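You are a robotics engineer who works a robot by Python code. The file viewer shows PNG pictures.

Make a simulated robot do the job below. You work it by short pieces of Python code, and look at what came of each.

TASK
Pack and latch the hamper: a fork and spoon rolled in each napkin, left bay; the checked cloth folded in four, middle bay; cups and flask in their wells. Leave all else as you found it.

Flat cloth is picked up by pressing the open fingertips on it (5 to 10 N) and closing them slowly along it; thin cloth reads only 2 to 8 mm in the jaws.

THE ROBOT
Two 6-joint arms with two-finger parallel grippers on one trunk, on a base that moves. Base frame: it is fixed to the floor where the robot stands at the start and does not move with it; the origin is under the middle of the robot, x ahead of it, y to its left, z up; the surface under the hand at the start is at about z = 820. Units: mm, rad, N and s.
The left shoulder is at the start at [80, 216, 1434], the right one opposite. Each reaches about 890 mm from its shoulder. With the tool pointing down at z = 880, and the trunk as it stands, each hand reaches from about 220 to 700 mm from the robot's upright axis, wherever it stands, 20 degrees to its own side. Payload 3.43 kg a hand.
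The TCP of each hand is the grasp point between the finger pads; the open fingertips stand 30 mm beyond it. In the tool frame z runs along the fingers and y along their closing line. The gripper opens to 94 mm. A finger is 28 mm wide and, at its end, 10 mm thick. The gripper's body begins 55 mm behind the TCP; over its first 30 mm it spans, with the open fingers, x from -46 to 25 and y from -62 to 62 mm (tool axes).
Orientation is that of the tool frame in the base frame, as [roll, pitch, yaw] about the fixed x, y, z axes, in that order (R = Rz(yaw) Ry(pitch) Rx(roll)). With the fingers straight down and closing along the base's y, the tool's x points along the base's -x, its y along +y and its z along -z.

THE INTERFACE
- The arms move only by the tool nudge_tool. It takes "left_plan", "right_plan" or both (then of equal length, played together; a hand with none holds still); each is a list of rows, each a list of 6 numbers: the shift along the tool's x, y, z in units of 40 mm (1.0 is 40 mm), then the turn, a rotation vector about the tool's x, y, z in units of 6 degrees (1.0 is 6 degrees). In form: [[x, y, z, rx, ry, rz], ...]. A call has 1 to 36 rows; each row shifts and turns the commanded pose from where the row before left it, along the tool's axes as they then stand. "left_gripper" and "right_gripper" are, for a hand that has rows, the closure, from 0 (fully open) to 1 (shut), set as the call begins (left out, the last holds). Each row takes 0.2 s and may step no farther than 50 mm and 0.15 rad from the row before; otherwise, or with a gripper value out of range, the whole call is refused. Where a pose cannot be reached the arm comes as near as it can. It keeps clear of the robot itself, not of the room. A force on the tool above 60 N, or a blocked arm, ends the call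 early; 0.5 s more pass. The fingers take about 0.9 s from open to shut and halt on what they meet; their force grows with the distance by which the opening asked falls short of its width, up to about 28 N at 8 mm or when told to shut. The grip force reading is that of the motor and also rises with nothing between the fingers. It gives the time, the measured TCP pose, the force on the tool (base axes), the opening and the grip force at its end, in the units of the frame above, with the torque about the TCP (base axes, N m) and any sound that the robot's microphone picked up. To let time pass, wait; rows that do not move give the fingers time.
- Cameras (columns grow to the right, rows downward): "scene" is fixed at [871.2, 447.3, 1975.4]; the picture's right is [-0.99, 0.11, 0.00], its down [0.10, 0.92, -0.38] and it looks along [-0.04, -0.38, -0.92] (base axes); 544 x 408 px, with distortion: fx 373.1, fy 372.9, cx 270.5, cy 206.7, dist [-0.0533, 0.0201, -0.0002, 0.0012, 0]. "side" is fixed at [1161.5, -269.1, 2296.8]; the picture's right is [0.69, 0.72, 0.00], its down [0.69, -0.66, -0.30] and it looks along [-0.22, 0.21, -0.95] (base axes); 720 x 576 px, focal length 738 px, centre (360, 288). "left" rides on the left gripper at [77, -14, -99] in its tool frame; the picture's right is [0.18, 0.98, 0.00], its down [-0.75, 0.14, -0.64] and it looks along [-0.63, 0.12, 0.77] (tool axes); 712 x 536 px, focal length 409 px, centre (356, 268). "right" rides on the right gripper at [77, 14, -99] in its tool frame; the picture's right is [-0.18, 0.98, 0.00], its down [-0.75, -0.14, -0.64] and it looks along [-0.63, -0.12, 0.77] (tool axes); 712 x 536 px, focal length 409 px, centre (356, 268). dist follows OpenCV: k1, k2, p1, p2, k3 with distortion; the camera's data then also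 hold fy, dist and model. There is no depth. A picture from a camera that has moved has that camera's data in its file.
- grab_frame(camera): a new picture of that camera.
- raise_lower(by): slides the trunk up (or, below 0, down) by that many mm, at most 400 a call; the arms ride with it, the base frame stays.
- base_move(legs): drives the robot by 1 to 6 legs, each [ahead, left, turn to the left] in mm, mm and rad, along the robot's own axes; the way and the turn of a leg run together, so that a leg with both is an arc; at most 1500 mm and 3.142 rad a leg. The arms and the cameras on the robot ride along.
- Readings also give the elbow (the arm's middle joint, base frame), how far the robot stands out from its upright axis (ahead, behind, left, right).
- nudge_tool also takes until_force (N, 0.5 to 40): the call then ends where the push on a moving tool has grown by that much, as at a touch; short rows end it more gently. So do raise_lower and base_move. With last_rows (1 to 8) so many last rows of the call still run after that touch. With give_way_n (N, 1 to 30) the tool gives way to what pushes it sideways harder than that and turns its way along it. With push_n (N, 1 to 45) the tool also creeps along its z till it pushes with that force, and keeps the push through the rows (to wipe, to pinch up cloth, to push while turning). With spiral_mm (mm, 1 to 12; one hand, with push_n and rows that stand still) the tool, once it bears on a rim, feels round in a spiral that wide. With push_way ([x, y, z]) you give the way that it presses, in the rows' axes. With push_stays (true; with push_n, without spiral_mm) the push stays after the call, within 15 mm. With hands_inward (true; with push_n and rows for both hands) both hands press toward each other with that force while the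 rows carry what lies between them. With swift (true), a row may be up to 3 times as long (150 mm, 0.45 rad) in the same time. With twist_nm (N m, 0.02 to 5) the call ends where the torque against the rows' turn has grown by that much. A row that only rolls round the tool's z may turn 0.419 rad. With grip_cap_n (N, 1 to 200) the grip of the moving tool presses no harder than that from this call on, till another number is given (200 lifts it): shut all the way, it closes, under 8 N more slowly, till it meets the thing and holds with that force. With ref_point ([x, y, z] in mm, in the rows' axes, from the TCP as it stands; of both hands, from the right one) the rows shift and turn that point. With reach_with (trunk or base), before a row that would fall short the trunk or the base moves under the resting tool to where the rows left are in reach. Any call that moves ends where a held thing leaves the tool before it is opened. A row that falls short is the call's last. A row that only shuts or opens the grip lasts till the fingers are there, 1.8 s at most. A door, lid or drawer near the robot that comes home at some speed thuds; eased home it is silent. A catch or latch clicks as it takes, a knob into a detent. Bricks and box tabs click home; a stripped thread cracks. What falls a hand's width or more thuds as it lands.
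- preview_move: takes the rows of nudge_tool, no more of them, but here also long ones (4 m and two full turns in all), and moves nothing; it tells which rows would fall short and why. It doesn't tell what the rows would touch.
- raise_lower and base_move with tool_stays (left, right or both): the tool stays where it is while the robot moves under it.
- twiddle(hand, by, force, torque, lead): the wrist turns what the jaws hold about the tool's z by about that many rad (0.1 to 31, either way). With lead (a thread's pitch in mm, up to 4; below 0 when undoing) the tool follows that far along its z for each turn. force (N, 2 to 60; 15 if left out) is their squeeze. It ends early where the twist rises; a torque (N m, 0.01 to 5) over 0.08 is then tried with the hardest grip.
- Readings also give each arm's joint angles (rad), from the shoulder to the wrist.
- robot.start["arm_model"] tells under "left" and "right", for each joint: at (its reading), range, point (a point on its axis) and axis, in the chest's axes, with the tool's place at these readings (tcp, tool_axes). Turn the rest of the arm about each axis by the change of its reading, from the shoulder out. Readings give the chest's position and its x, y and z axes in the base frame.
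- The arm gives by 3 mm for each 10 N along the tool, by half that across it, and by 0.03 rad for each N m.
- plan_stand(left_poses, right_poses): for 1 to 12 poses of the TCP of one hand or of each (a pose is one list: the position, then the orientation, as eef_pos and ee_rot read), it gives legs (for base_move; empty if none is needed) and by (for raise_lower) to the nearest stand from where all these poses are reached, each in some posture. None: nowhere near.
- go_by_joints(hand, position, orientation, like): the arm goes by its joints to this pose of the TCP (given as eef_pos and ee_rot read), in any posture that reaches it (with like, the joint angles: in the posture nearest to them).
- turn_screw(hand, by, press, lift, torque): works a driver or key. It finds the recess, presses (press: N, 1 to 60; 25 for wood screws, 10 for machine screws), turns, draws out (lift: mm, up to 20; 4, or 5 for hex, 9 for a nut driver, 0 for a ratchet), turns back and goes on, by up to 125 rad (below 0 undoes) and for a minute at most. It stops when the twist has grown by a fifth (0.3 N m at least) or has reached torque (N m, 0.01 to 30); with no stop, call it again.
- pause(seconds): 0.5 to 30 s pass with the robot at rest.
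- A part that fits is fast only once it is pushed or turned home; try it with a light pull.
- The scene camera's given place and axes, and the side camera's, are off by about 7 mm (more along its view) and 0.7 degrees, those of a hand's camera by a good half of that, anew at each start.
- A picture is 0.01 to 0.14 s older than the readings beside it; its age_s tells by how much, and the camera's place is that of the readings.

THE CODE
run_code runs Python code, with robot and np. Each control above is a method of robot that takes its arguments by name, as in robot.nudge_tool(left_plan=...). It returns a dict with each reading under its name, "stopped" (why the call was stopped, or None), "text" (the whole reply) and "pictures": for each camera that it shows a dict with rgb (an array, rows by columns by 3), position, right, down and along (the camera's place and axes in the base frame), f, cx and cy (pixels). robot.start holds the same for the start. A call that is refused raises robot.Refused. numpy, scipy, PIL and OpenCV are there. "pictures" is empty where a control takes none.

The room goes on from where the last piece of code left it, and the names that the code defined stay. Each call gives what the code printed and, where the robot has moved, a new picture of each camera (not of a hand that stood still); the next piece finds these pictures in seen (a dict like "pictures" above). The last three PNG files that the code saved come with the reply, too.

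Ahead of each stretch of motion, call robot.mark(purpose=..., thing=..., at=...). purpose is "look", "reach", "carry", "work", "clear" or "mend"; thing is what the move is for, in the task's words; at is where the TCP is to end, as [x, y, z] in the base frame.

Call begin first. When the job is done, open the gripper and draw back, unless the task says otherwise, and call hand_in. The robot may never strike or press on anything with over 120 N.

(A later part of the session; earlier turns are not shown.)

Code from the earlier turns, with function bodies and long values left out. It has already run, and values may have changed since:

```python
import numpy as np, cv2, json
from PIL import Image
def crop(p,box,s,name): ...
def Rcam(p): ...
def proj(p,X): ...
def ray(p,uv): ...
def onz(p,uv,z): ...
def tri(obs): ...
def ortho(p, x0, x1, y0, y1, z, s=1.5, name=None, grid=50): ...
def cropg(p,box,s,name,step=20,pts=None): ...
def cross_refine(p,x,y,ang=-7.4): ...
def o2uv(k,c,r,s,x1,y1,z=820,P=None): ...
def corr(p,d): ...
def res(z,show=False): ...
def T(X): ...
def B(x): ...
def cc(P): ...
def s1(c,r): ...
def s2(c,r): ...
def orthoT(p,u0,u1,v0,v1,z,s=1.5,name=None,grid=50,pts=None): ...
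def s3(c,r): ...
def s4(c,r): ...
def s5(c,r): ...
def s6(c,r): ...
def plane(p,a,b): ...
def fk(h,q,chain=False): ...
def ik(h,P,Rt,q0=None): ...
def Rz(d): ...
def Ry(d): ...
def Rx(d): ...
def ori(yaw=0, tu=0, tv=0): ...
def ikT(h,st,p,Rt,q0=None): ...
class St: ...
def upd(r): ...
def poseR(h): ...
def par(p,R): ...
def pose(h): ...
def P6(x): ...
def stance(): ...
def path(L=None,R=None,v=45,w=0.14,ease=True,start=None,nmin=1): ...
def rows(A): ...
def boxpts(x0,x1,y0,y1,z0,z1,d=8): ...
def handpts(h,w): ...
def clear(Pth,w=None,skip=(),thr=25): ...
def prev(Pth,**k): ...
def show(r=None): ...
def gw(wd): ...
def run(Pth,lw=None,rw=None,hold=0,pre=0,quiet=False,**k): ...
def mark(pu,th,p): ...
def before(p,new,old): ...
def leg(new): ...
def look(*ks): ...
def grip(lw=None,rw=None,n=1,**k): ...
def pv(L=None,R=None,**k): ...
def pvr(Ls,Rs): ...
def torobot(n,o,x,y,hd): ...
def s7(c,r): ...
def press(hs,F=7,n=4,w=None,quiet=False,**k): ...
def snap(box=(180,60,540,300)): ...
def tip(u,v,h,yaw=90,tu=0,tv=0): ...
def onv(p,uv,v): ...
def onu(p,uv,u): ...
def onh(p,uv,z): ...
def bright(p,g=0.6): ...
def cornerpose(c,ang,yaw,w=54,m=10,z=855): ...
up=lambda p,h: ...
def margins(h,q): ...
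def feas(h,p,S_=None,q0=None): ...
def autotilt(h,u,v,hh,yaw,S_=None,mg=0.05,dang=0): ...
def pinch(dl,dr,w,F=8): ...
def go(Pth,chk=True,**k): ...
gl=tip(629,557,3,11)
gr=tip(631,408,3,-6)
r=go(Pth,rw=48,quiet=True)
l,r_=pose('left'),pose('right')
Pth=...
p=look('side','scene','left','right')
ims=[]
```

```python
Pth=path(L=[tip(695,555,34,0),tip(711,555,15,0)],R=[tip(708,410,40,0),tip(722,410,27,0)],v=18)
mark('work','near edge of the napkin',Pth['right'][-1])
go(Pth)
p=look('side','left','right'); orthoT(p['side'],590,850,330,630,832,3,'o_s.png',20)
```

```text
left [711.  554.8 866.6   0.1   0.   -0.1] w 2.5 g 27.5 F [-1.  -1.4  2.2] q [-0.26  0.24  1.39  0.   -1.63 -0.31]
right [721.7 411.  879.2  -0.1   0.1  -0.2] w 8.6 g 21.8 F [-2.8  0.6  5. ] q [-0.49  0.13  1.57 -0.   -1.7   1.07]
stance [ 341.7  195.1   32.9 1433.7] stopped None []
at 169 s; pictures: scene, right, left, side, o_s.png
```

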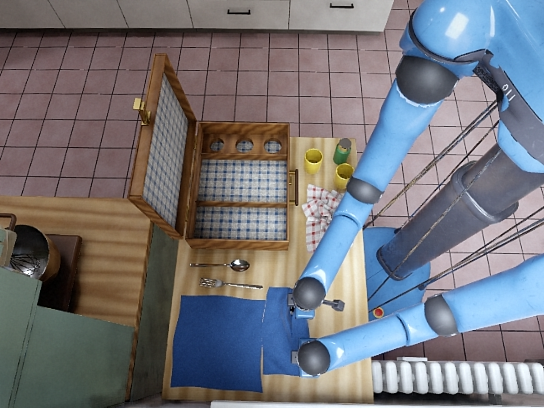

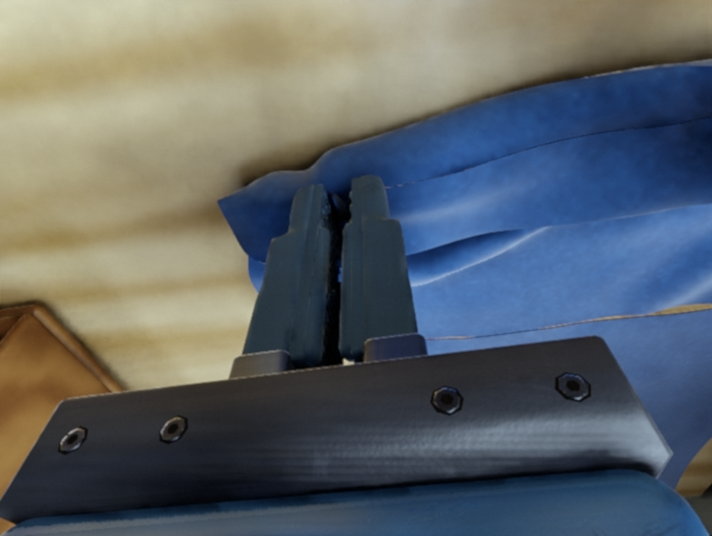

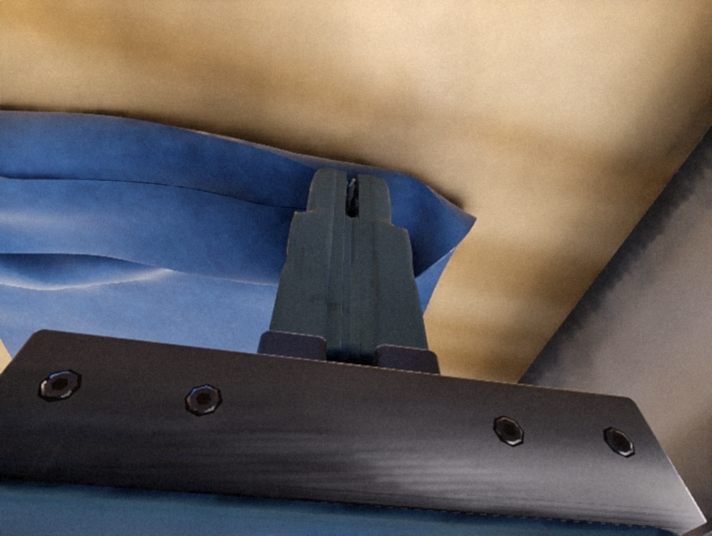

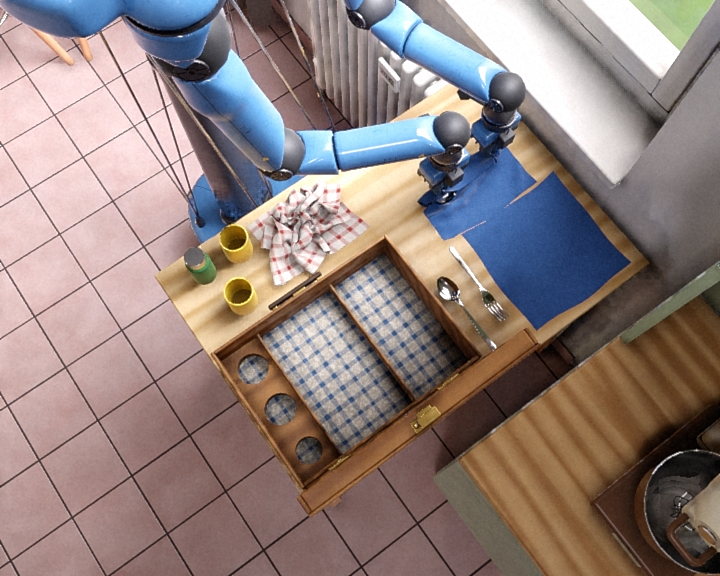

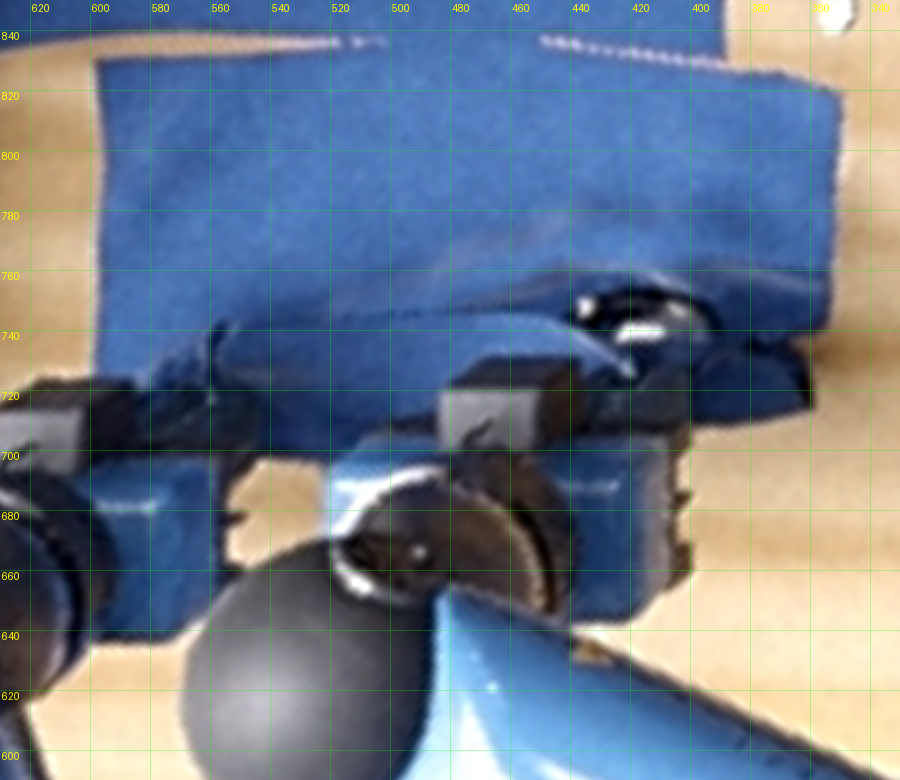

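```python
Pth=path(L=[tip(713,561,14,0),tip(715,568,13,0)],R=[tip(723,409,33,0),tip(727,405,36,0)],v=12,nmin=3,ease=False)
go(Pth,lw=30,quiet=True)
Pth=path(L=[tip(716,569,22,0),tip(730,570,42,0)],R=[tip(736,398,36,0),tip(745,392,31,0)],v=16)
go(Pth)
p=look('side','left','right'); orthoT(p['side'],640,850,330,630,832,3.4,'o_s.png',20)
```

```text
left [730.2 570.4 892.5   0.1  -0.    0.3] w 30.2 g 0.0 F [-1.7  0.4 -0.6] q [-0.24  0.3   1.38 -0.   -1.68 -0.33]
right [744.5 392.4 881.3   0.1   0.1  -0.1] w 8.6 g 21.4 F [-3.4  2.2  1.9] q [-0.42  0.12  1.59 -0.   -1.71  0.99]
stance [ 342.4  195.6   32.8 1433.6] stopped None []
at 171 s; pictures: scene, right, left, side, o_s.png
```

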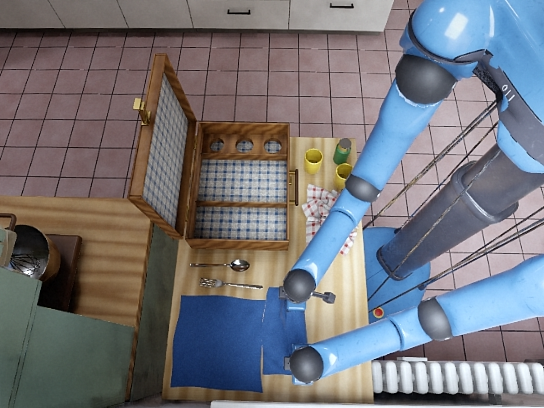

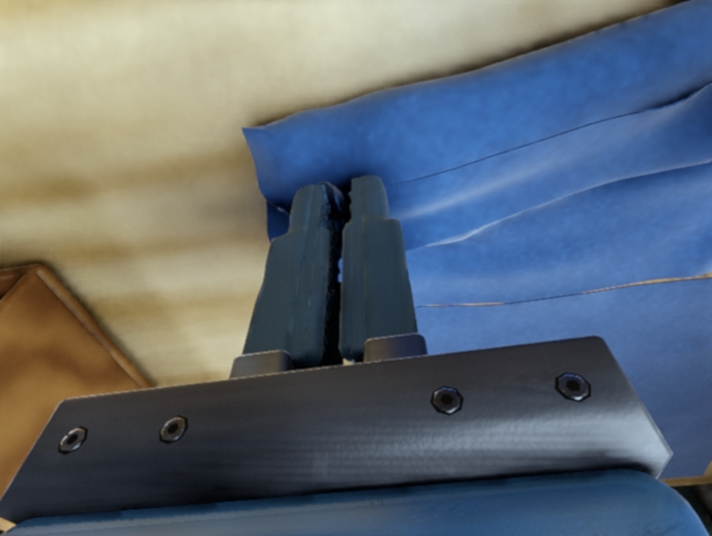

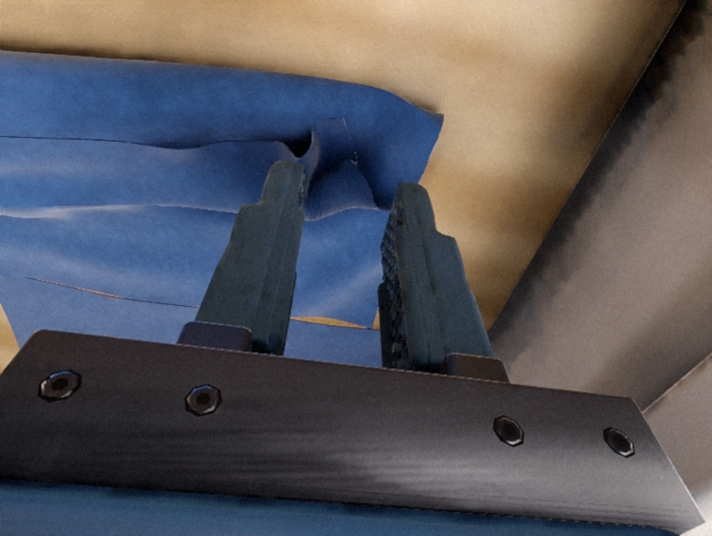

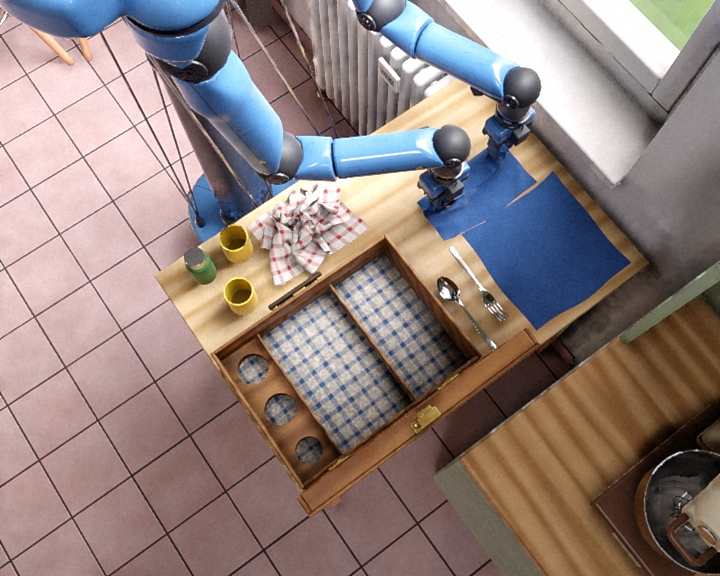

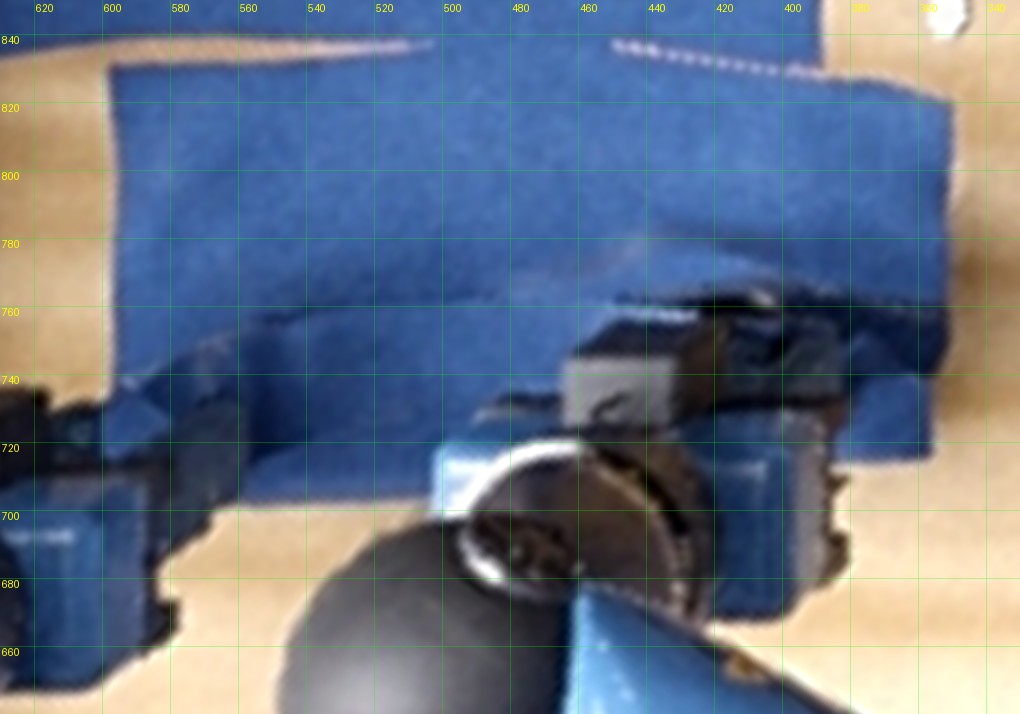

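```python
mark('clear','near edge of the napkin',tip(750,384,45,0))
go(path(R=[tip(747,385,28,0)],v=12,nmin=3,ease=False),rw=32,quiet=True)
gl=tip(824,562,16,0); gr=tip(818,387,16,2)
Pth=path(L=[tip(745,570,42,0),tip(795,565,36,0),gl],R=[tip(752,385,46,0),tip(795,386,40,1),gr],v=35)
prev(Pth,skip=('table',),w={'left':48,'right':48})
mark('reach','far edge of the napkin',gr)
go(Pth,lw=48)
p=look('side','left','right'); orthoT(p['side'],660,870,330,630,828,3.4,'o_s.png',20)
ims=[]
for k in('left','right'):
    q=dict(p[k]); q['rgb']=bright(p[k],0.7)
    orthoT(q,740,870,330,630,822,3.4,'t2.png',20); ims.append(np.array(Image.open('t2.png').convert('RGB')))
Image.fromarray(np.vstack(ims)).save('t2.png')
```

```text
rows 5 | every row is in reach
clear {}
left [823.7 561.9 867.1   0.1   0.   -0.2] w 48.2 g 0.1 F [-1.7 -1.2  0.8] q [-0.31  0.63  0.77  0.   -1.4  -0.26]
right [818.4 386.9 867.1   2.2   0.2   0.4] w 31.7 g 0.1 F [-1.4  0.7  0.8] q [-0.27  0.23  1.4   0.   -1.62  0.81]
stance [ 342.5  195.4   32.9 1433.7] stopped None []
at 173 s; pictures: scene, right, left, side, o_s.png, t2.png
```

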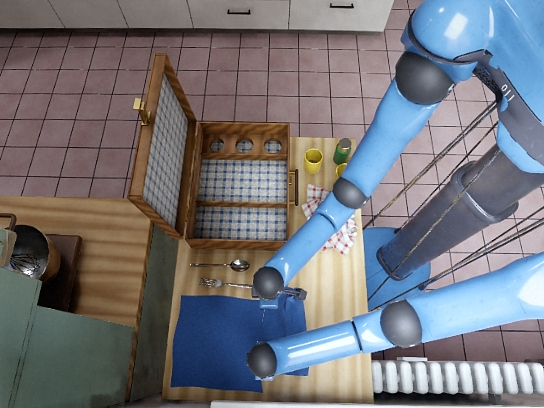

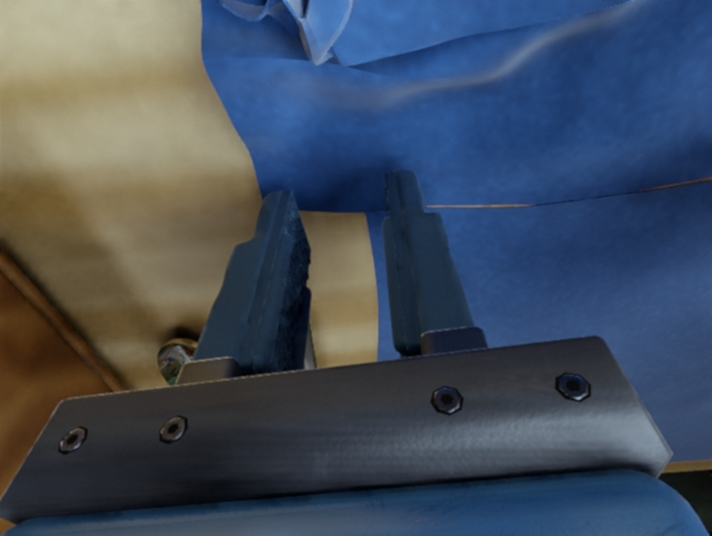

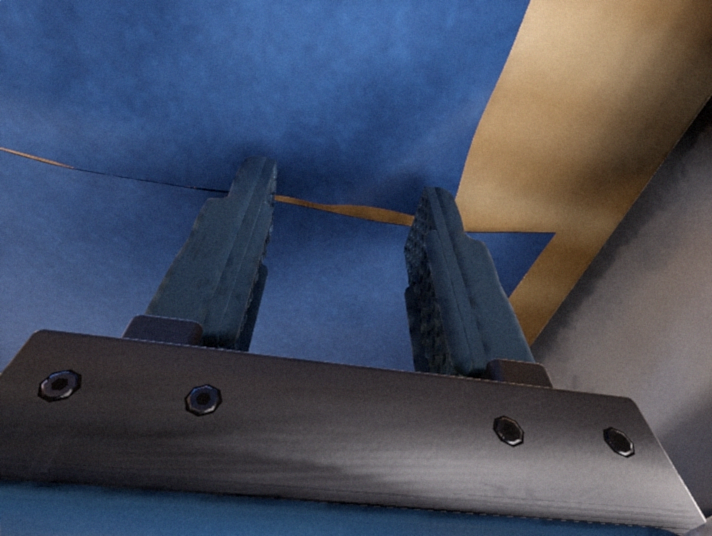

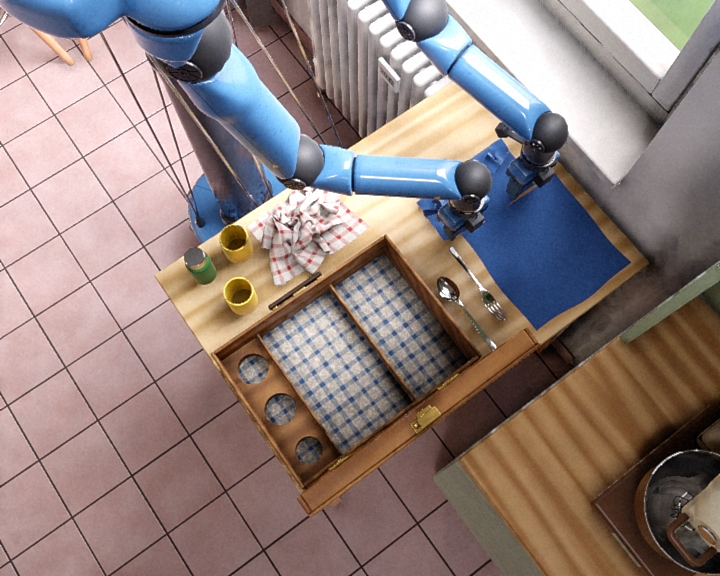

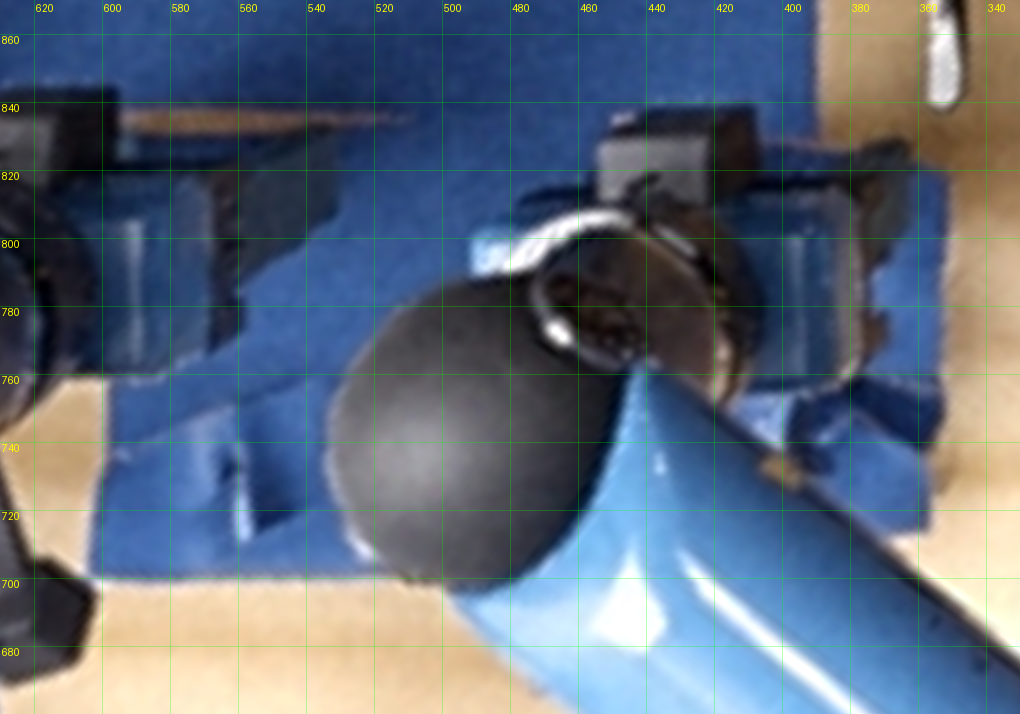

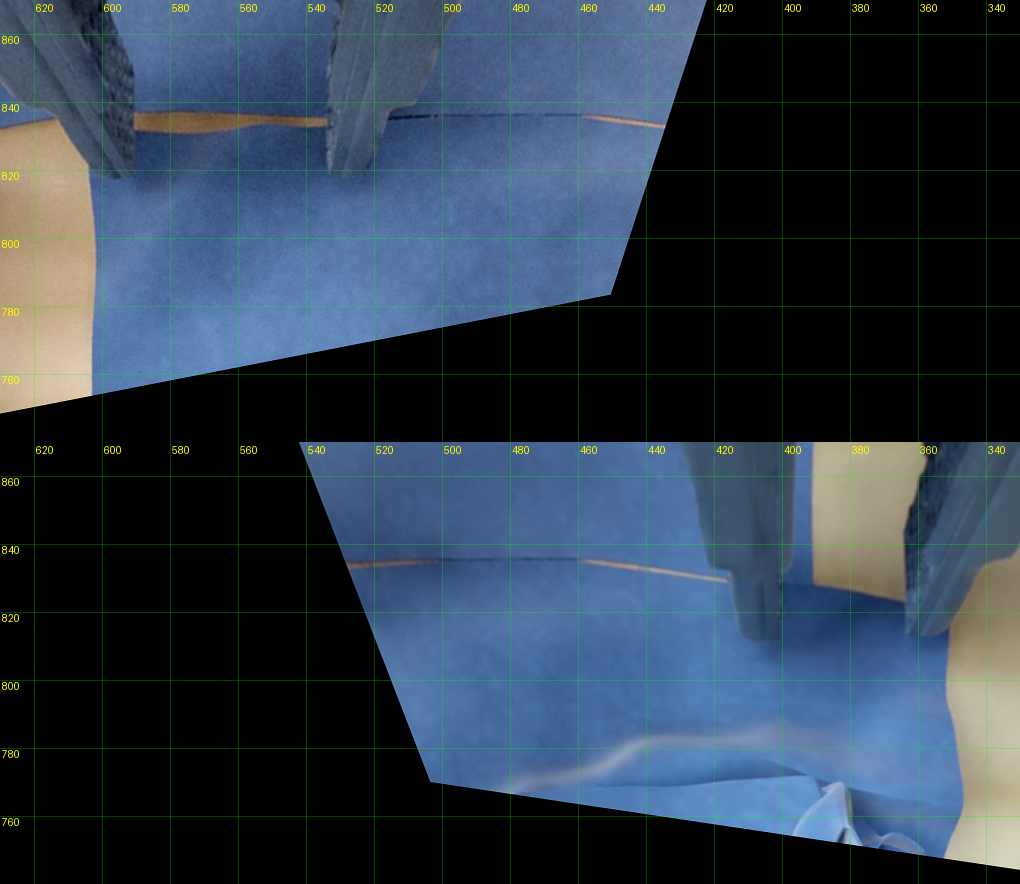

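```python
gl=tip(821.5,562,3,0); gr=tip(816,387,3,-2)
go(path(L=[gl],R=[gr],v=12),rw=48,quiet=True)
press(['left','right'],7,4)
mark('work','far edge of the napkin',gr)
pinch([0,-13,0],[0,13,0],48,8)
grip(0,0,n=1,grip_cap_n=200)
Image.fromarray(snap()).save('t.png')
```

```text
left [821.9 562.1 851.2   0.1   0.2  -0.1] w 48.2 g 0.0 F [-0.3 -1.4  4.6] q [-0.31  0.65  0.68  0.   -1.33 -0.26]
right [815.7 387.3 851.2  -1.9  -0.1  -0.1] w 47.5 g 0.1 F [-1.1 -0.   6.5] q [-0.28  0.24  1.34  0.   -1.58  0.88]
stance [ 341.2  194.7   32.8 1433.8] stopped None []
left [823.  549.4 851.1  -0.1   0.1   0.4] w 2.2 g 5.2 F [-1.6  2.2  7.3] q [-0.34  0.64  0.7  -0.01 -1.33 -0.24]
right [815.8 399.6 852.   -2.    0.1  -0.4] w 9.0 g 5.4 F [-0.4 -2.9  8.4] q [-0.3   0.27  1.3  -0.   -1.57  0.91]
stance [ 340.7  194.5   32.8 1433.7] stopped None []
t 183.2
left [823.  549.6 851.1  -0.1   0.1   0.2] w 2.2 g 27.7 F [-1.2 -0.1  7.1] q [-0.33  0.64  0.69 -0.   -1.33 -0.24]
right [815.8 399.6 852.   -2.    0.1  -0.4] w 9.0 g 5.6 F [-0.4 -2.5  8.2] q [-0.3   0.27  1.3  -0.   -1.57  0.91]
stance [ 340.8  194.3   32.8 1433.7] stopped None []
at 184 s; pictures: scene, right, left, side, t.png
```

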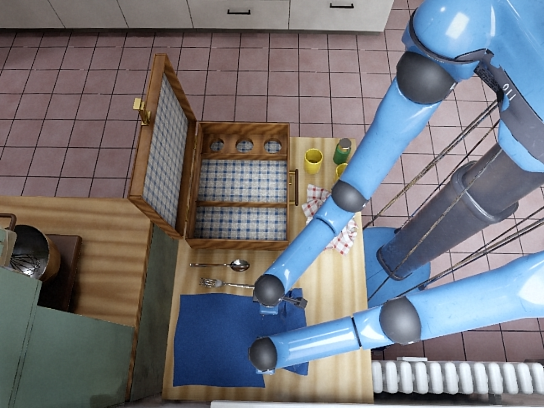

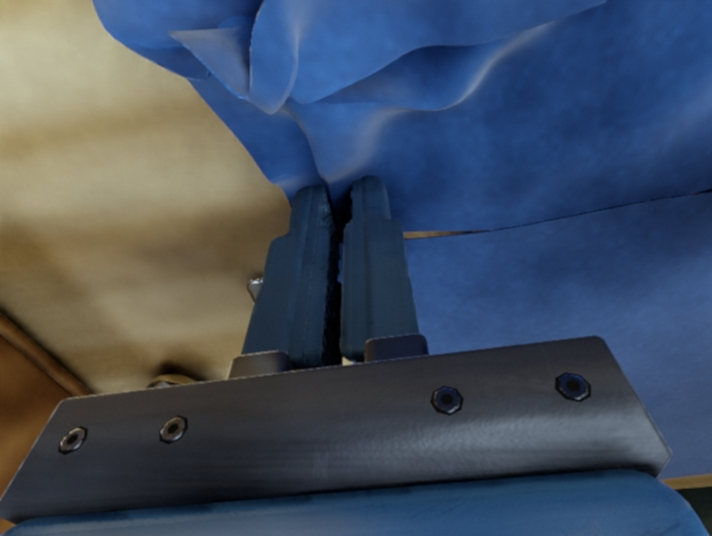

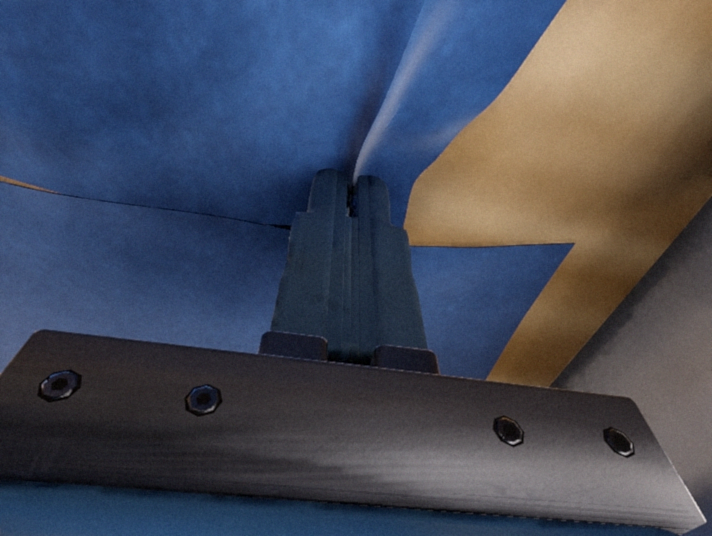

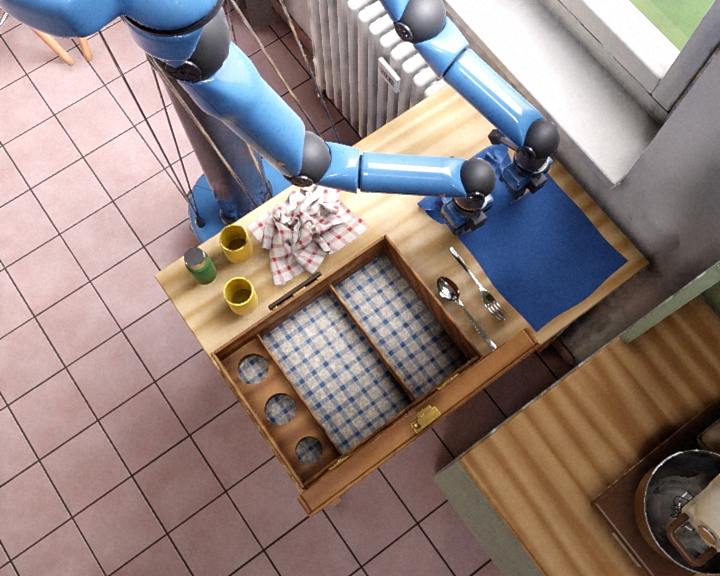

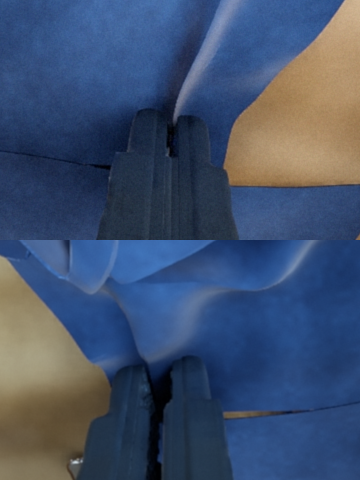

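```python
Pth=path(L=[tip(818,549,14,0,3),tip(797,549,40,0,10)],R=[tip(812,400,14,-1,3),tip(793,400,40,0,10)],v=18)
prev(Pth,skip=('table',))
go(Pth,lw=0,rw=0,pre=2,grip_cap_n=200)
p=look('side','left','right'); orthoT(p['side'],660,900,330,670,828,3,'o_s.png',20)
```

```text
rows 5 | every row is in reach
clear {'hands': (24, 0)}
left [802.5 549.1 876.6  -0.1   6.9  -0.1] w 1.8 g 28.9 F [-0.6 -0.4  0. ] q [-0.31  0.43  1.14  0.03 -1.45 -0.26]
right [799.9 400.1 877.5  -0.3   6.9   0.3] w 1.8 g 27.4 F [-0.8  0.6 -0.7] q [-0.37  0.18  1.5  -0.1  -1.6   0.94]
stance [ 343.5  195.8   32.8 1433.6] stopped stopped in row 6 (right hand): the held thing left the tool; the commanded pose is now the measured one []
at 185 s; pictures: scene, right, left, side, o_s.png
```

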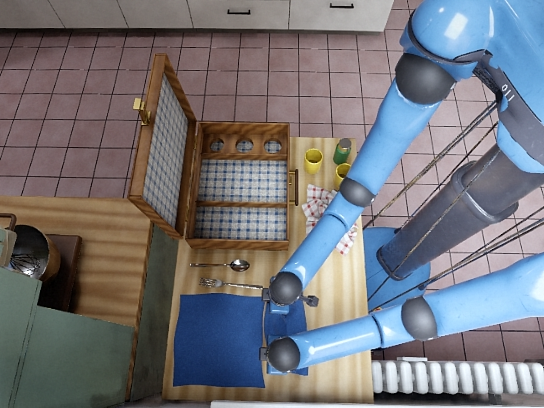

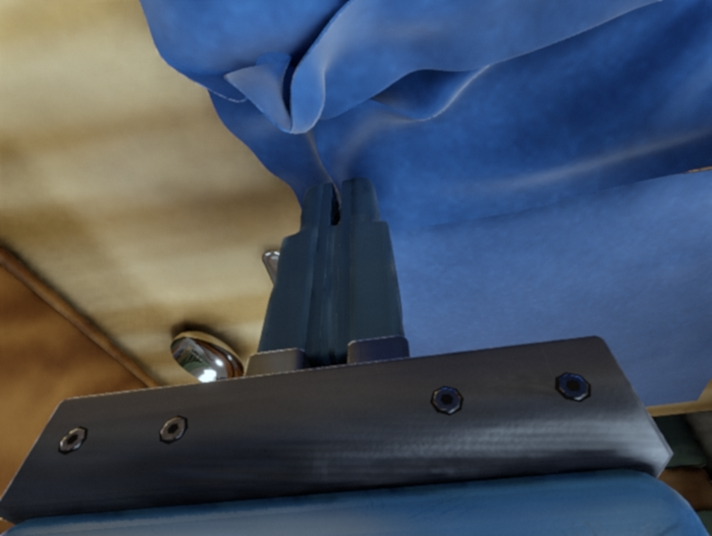

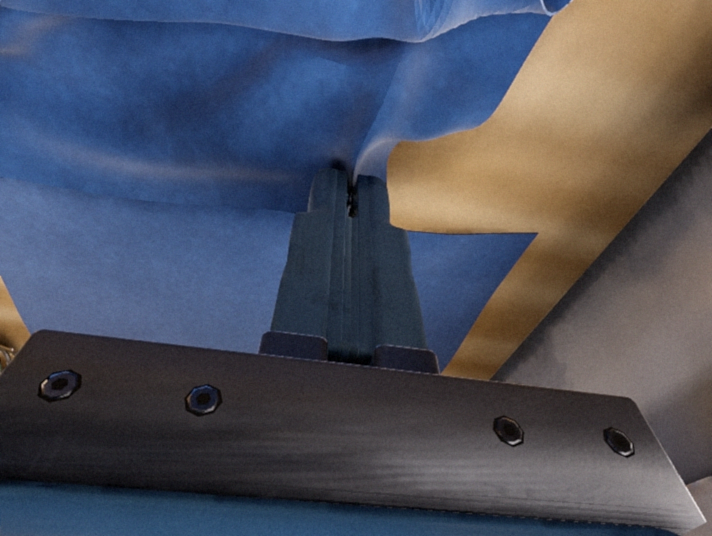

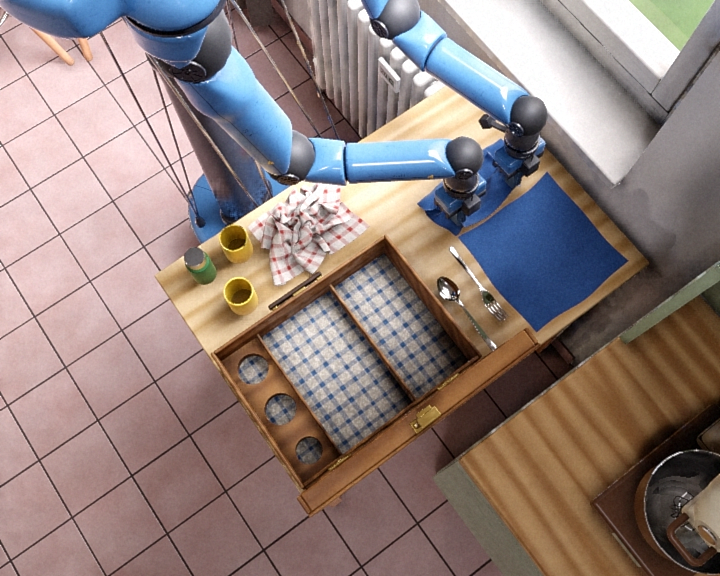

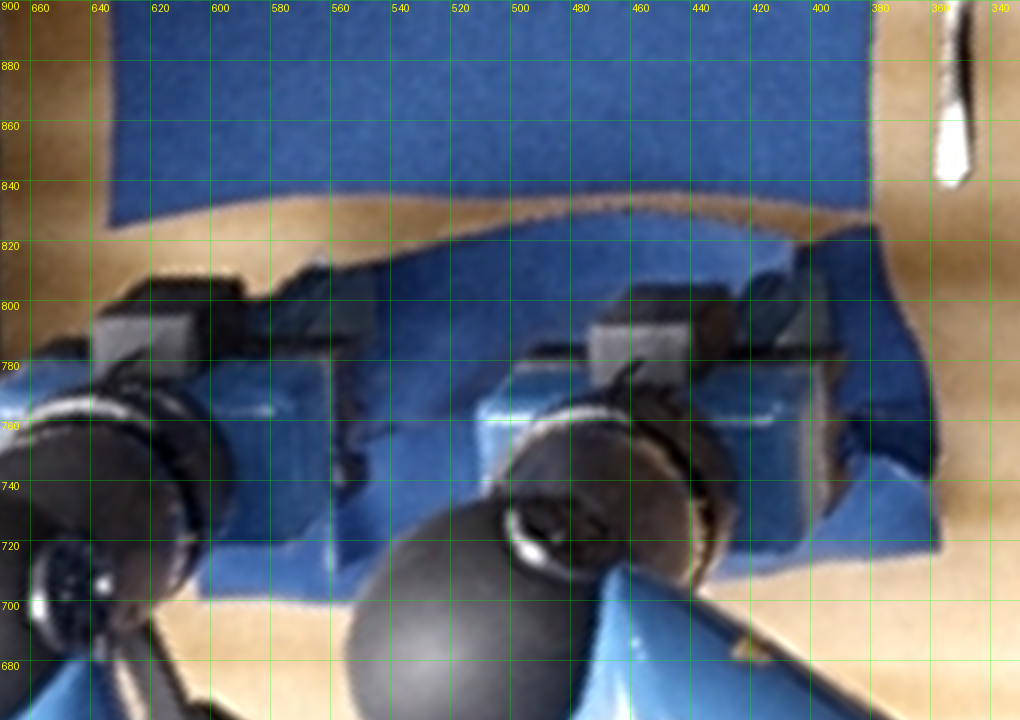

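```python
Pth=path(L=[tip(785,550,46,0,15),tip(750,551,50,0,26),tip(712,552,38,0,36)],R=[tip(785,400,46,0,15),tip(755,400,52,0,26),tip(722,400,44,0,36)],v=20)
prev(Pth)
go(Pth)
p=look('side','left','right'); orthoT(p['side'],640,860,330,630,832,3.4,'o_s.png',20)
```

```text
rows 8 | every row is in reach
clear {('left', 'finger', 'table'): (25, 0), 'hands': (25, 0)}
left [693.1 552.2 884.5  -0.2  36.1   0.1] w 1.8 g 28.5 F [0.1 0.2 1.2] q [-0.13 -0.13  1.76  0.29 -1.06 -0.51]
right [703.5 400.  889.5   0.1  36.    0.1] w 1.8 g 28.3 F [0.2 0.1 0.2] q [-0.83 -0.03  1.66 -0.62 -1.53  1.4 ]
stance [ 342.3  195.4   32.8 1433.7] stopped None []
at 187 s; pictures: scene, right, left, side, o_s.png
```

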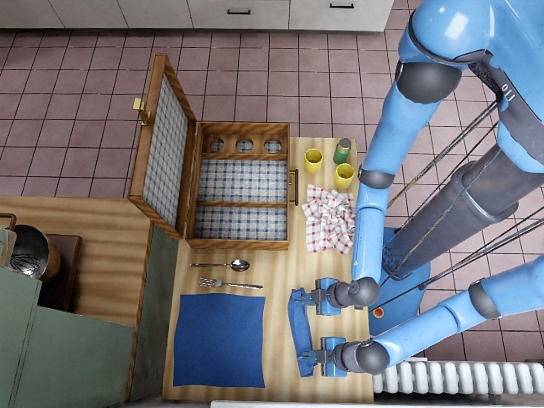

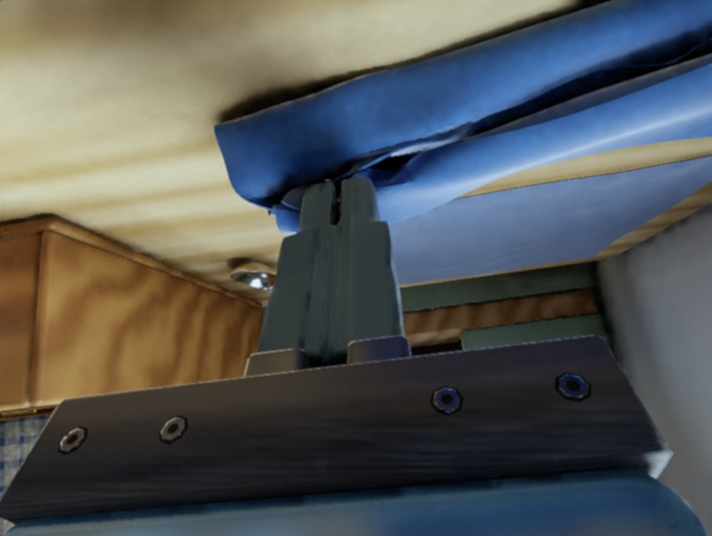

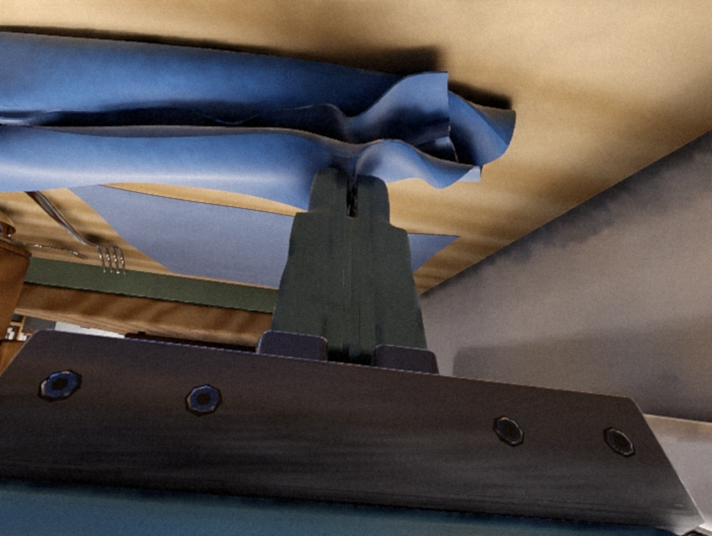

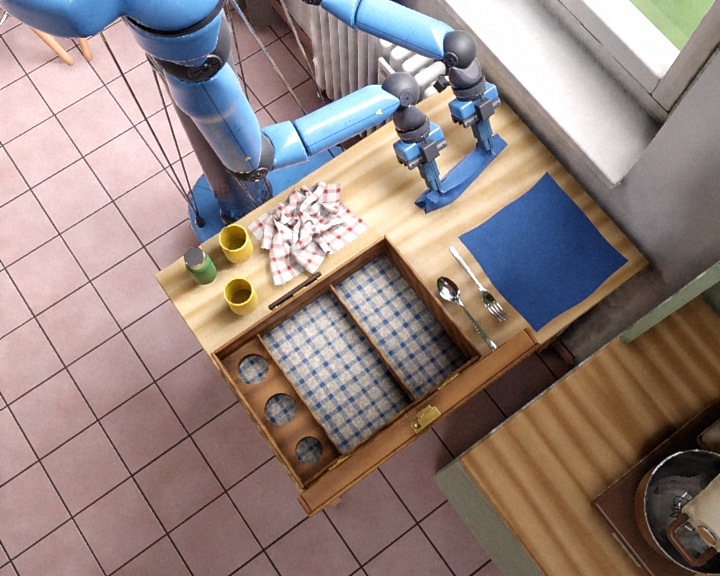

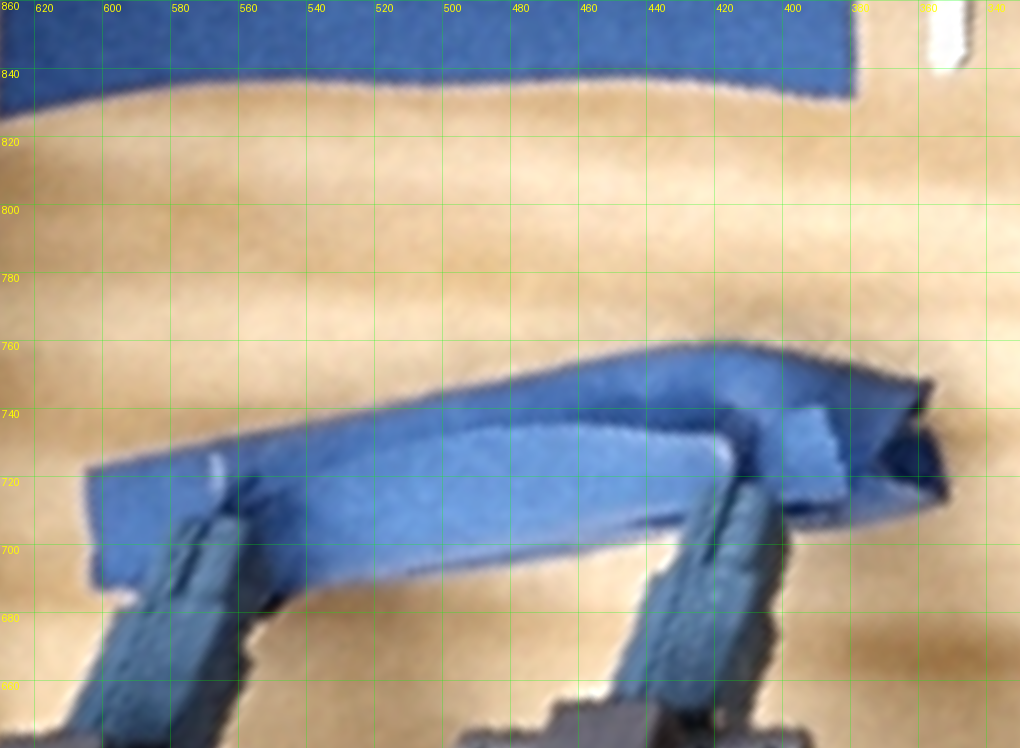

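```python
Pth=path(L=[tip(686,555,55,0,46)],R=[tip(712,397,58,0,46)],v=14)
prev(Pth)
go(Pth)
p=look('side','left','right','scene'); orthoT(p['side'],640,800,330,630,840,3.4,'o_s.png',20); orthoT(p['scene'],640,800,330,630,840,3.4,'o_c.png',20)
```

```text
rows 4 | every row is in reach
clear {'hands': (28, 0)}
left [665.4 554.3 895.8   0.5  46.1   0. ] w 1.8 g 27.8 F [ 0.4 -2.9 -0.1] q [-0.04 -0.26  1.83  0.49 -0.91 -0.7 ]
right [690.3 397.  899.8  -0.2  46.2   0.1] w 1.8 g 28.2 F [ 0.4  3.1 -1.7] q [-0.95 -0.04  1.64 -0.8  -1.55  1.52]
stance [ 342.4  195.3   32.8 1433.7] stopped None []
at 189 s; pictures: scene, right, left, side, o_s.png, o_c.png
```

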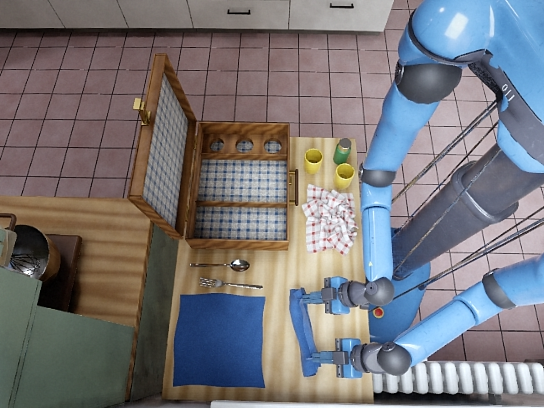

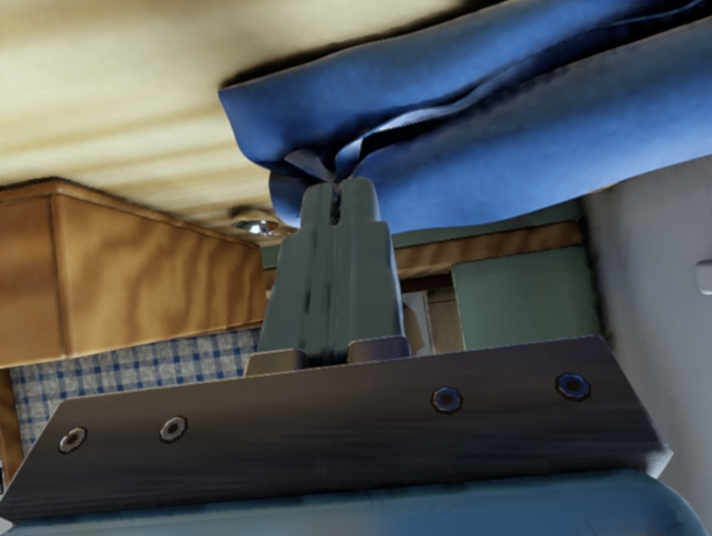

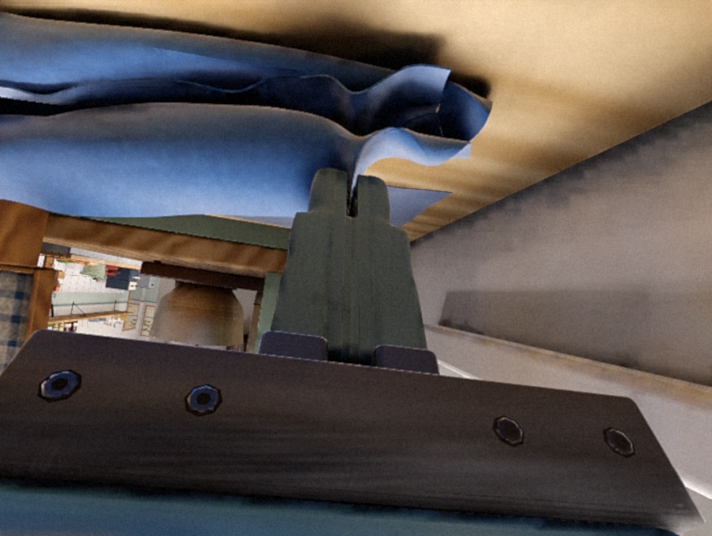

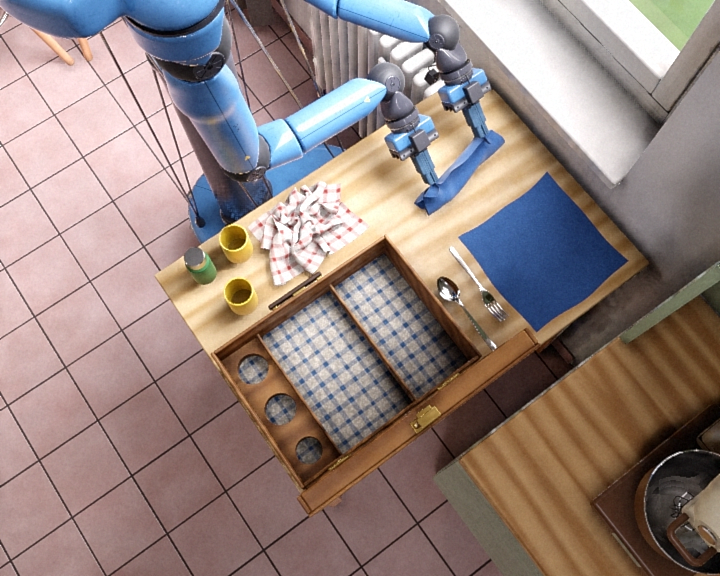

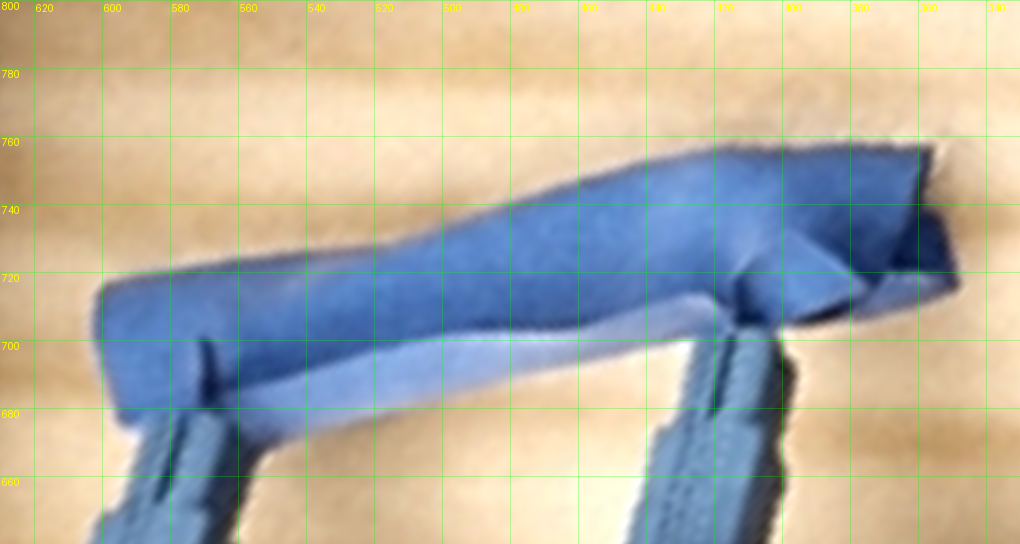

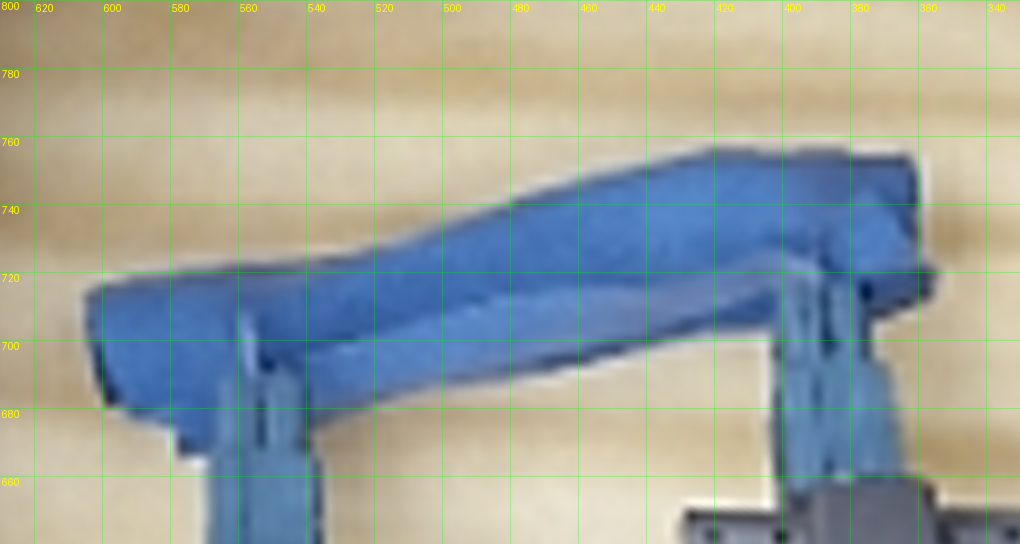

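```python
Pth=path(L=[tip(679,555,42,0,46),tip(664,557,28,0,44),tip(645,562,22,0,38)],R=[tip(708,397,48,0,44),tip(694,395,36,0,39),tip(675,390,28,0,32)],v=13)
prev(Pth)
go(Pth,lw=10,rw=10)
p=look('side','left','right','scene'); orthoT(p['side'],620,800,330,630,832,3.4,'o_s.png',20); orthoT(p['scene'],620,800,330,630,832,3.4,'o_c.png',20)
```

```text
rows 6 | every row is in reach
clear {'hands': (34, 1), ('left', 'finger', 'table'): (16, 6), ('right', 'finger', 'table'): (23, 6)}
left [626.2 563.  867.   -0.2  37.8  -0.2] w 10.1 g 0.1 F [ 1.4 -0.9  0.8] q [ 0.03 -0.28  1.82  0.43 -1.02 -0.74]
right [659.  389.8 875.1   0.3  32.1  -0.2] w 9.4 g 0.0 F [1.3 0.6 0.2] q [-0.93 -0.06  1.68 -0.56 -1.58  1.48]
stance [ 342.4  195.5   32.8 1433.7] stopped None []
at 190 s; pictures: scene, right, left, side, o_s.png, o_c.png
```

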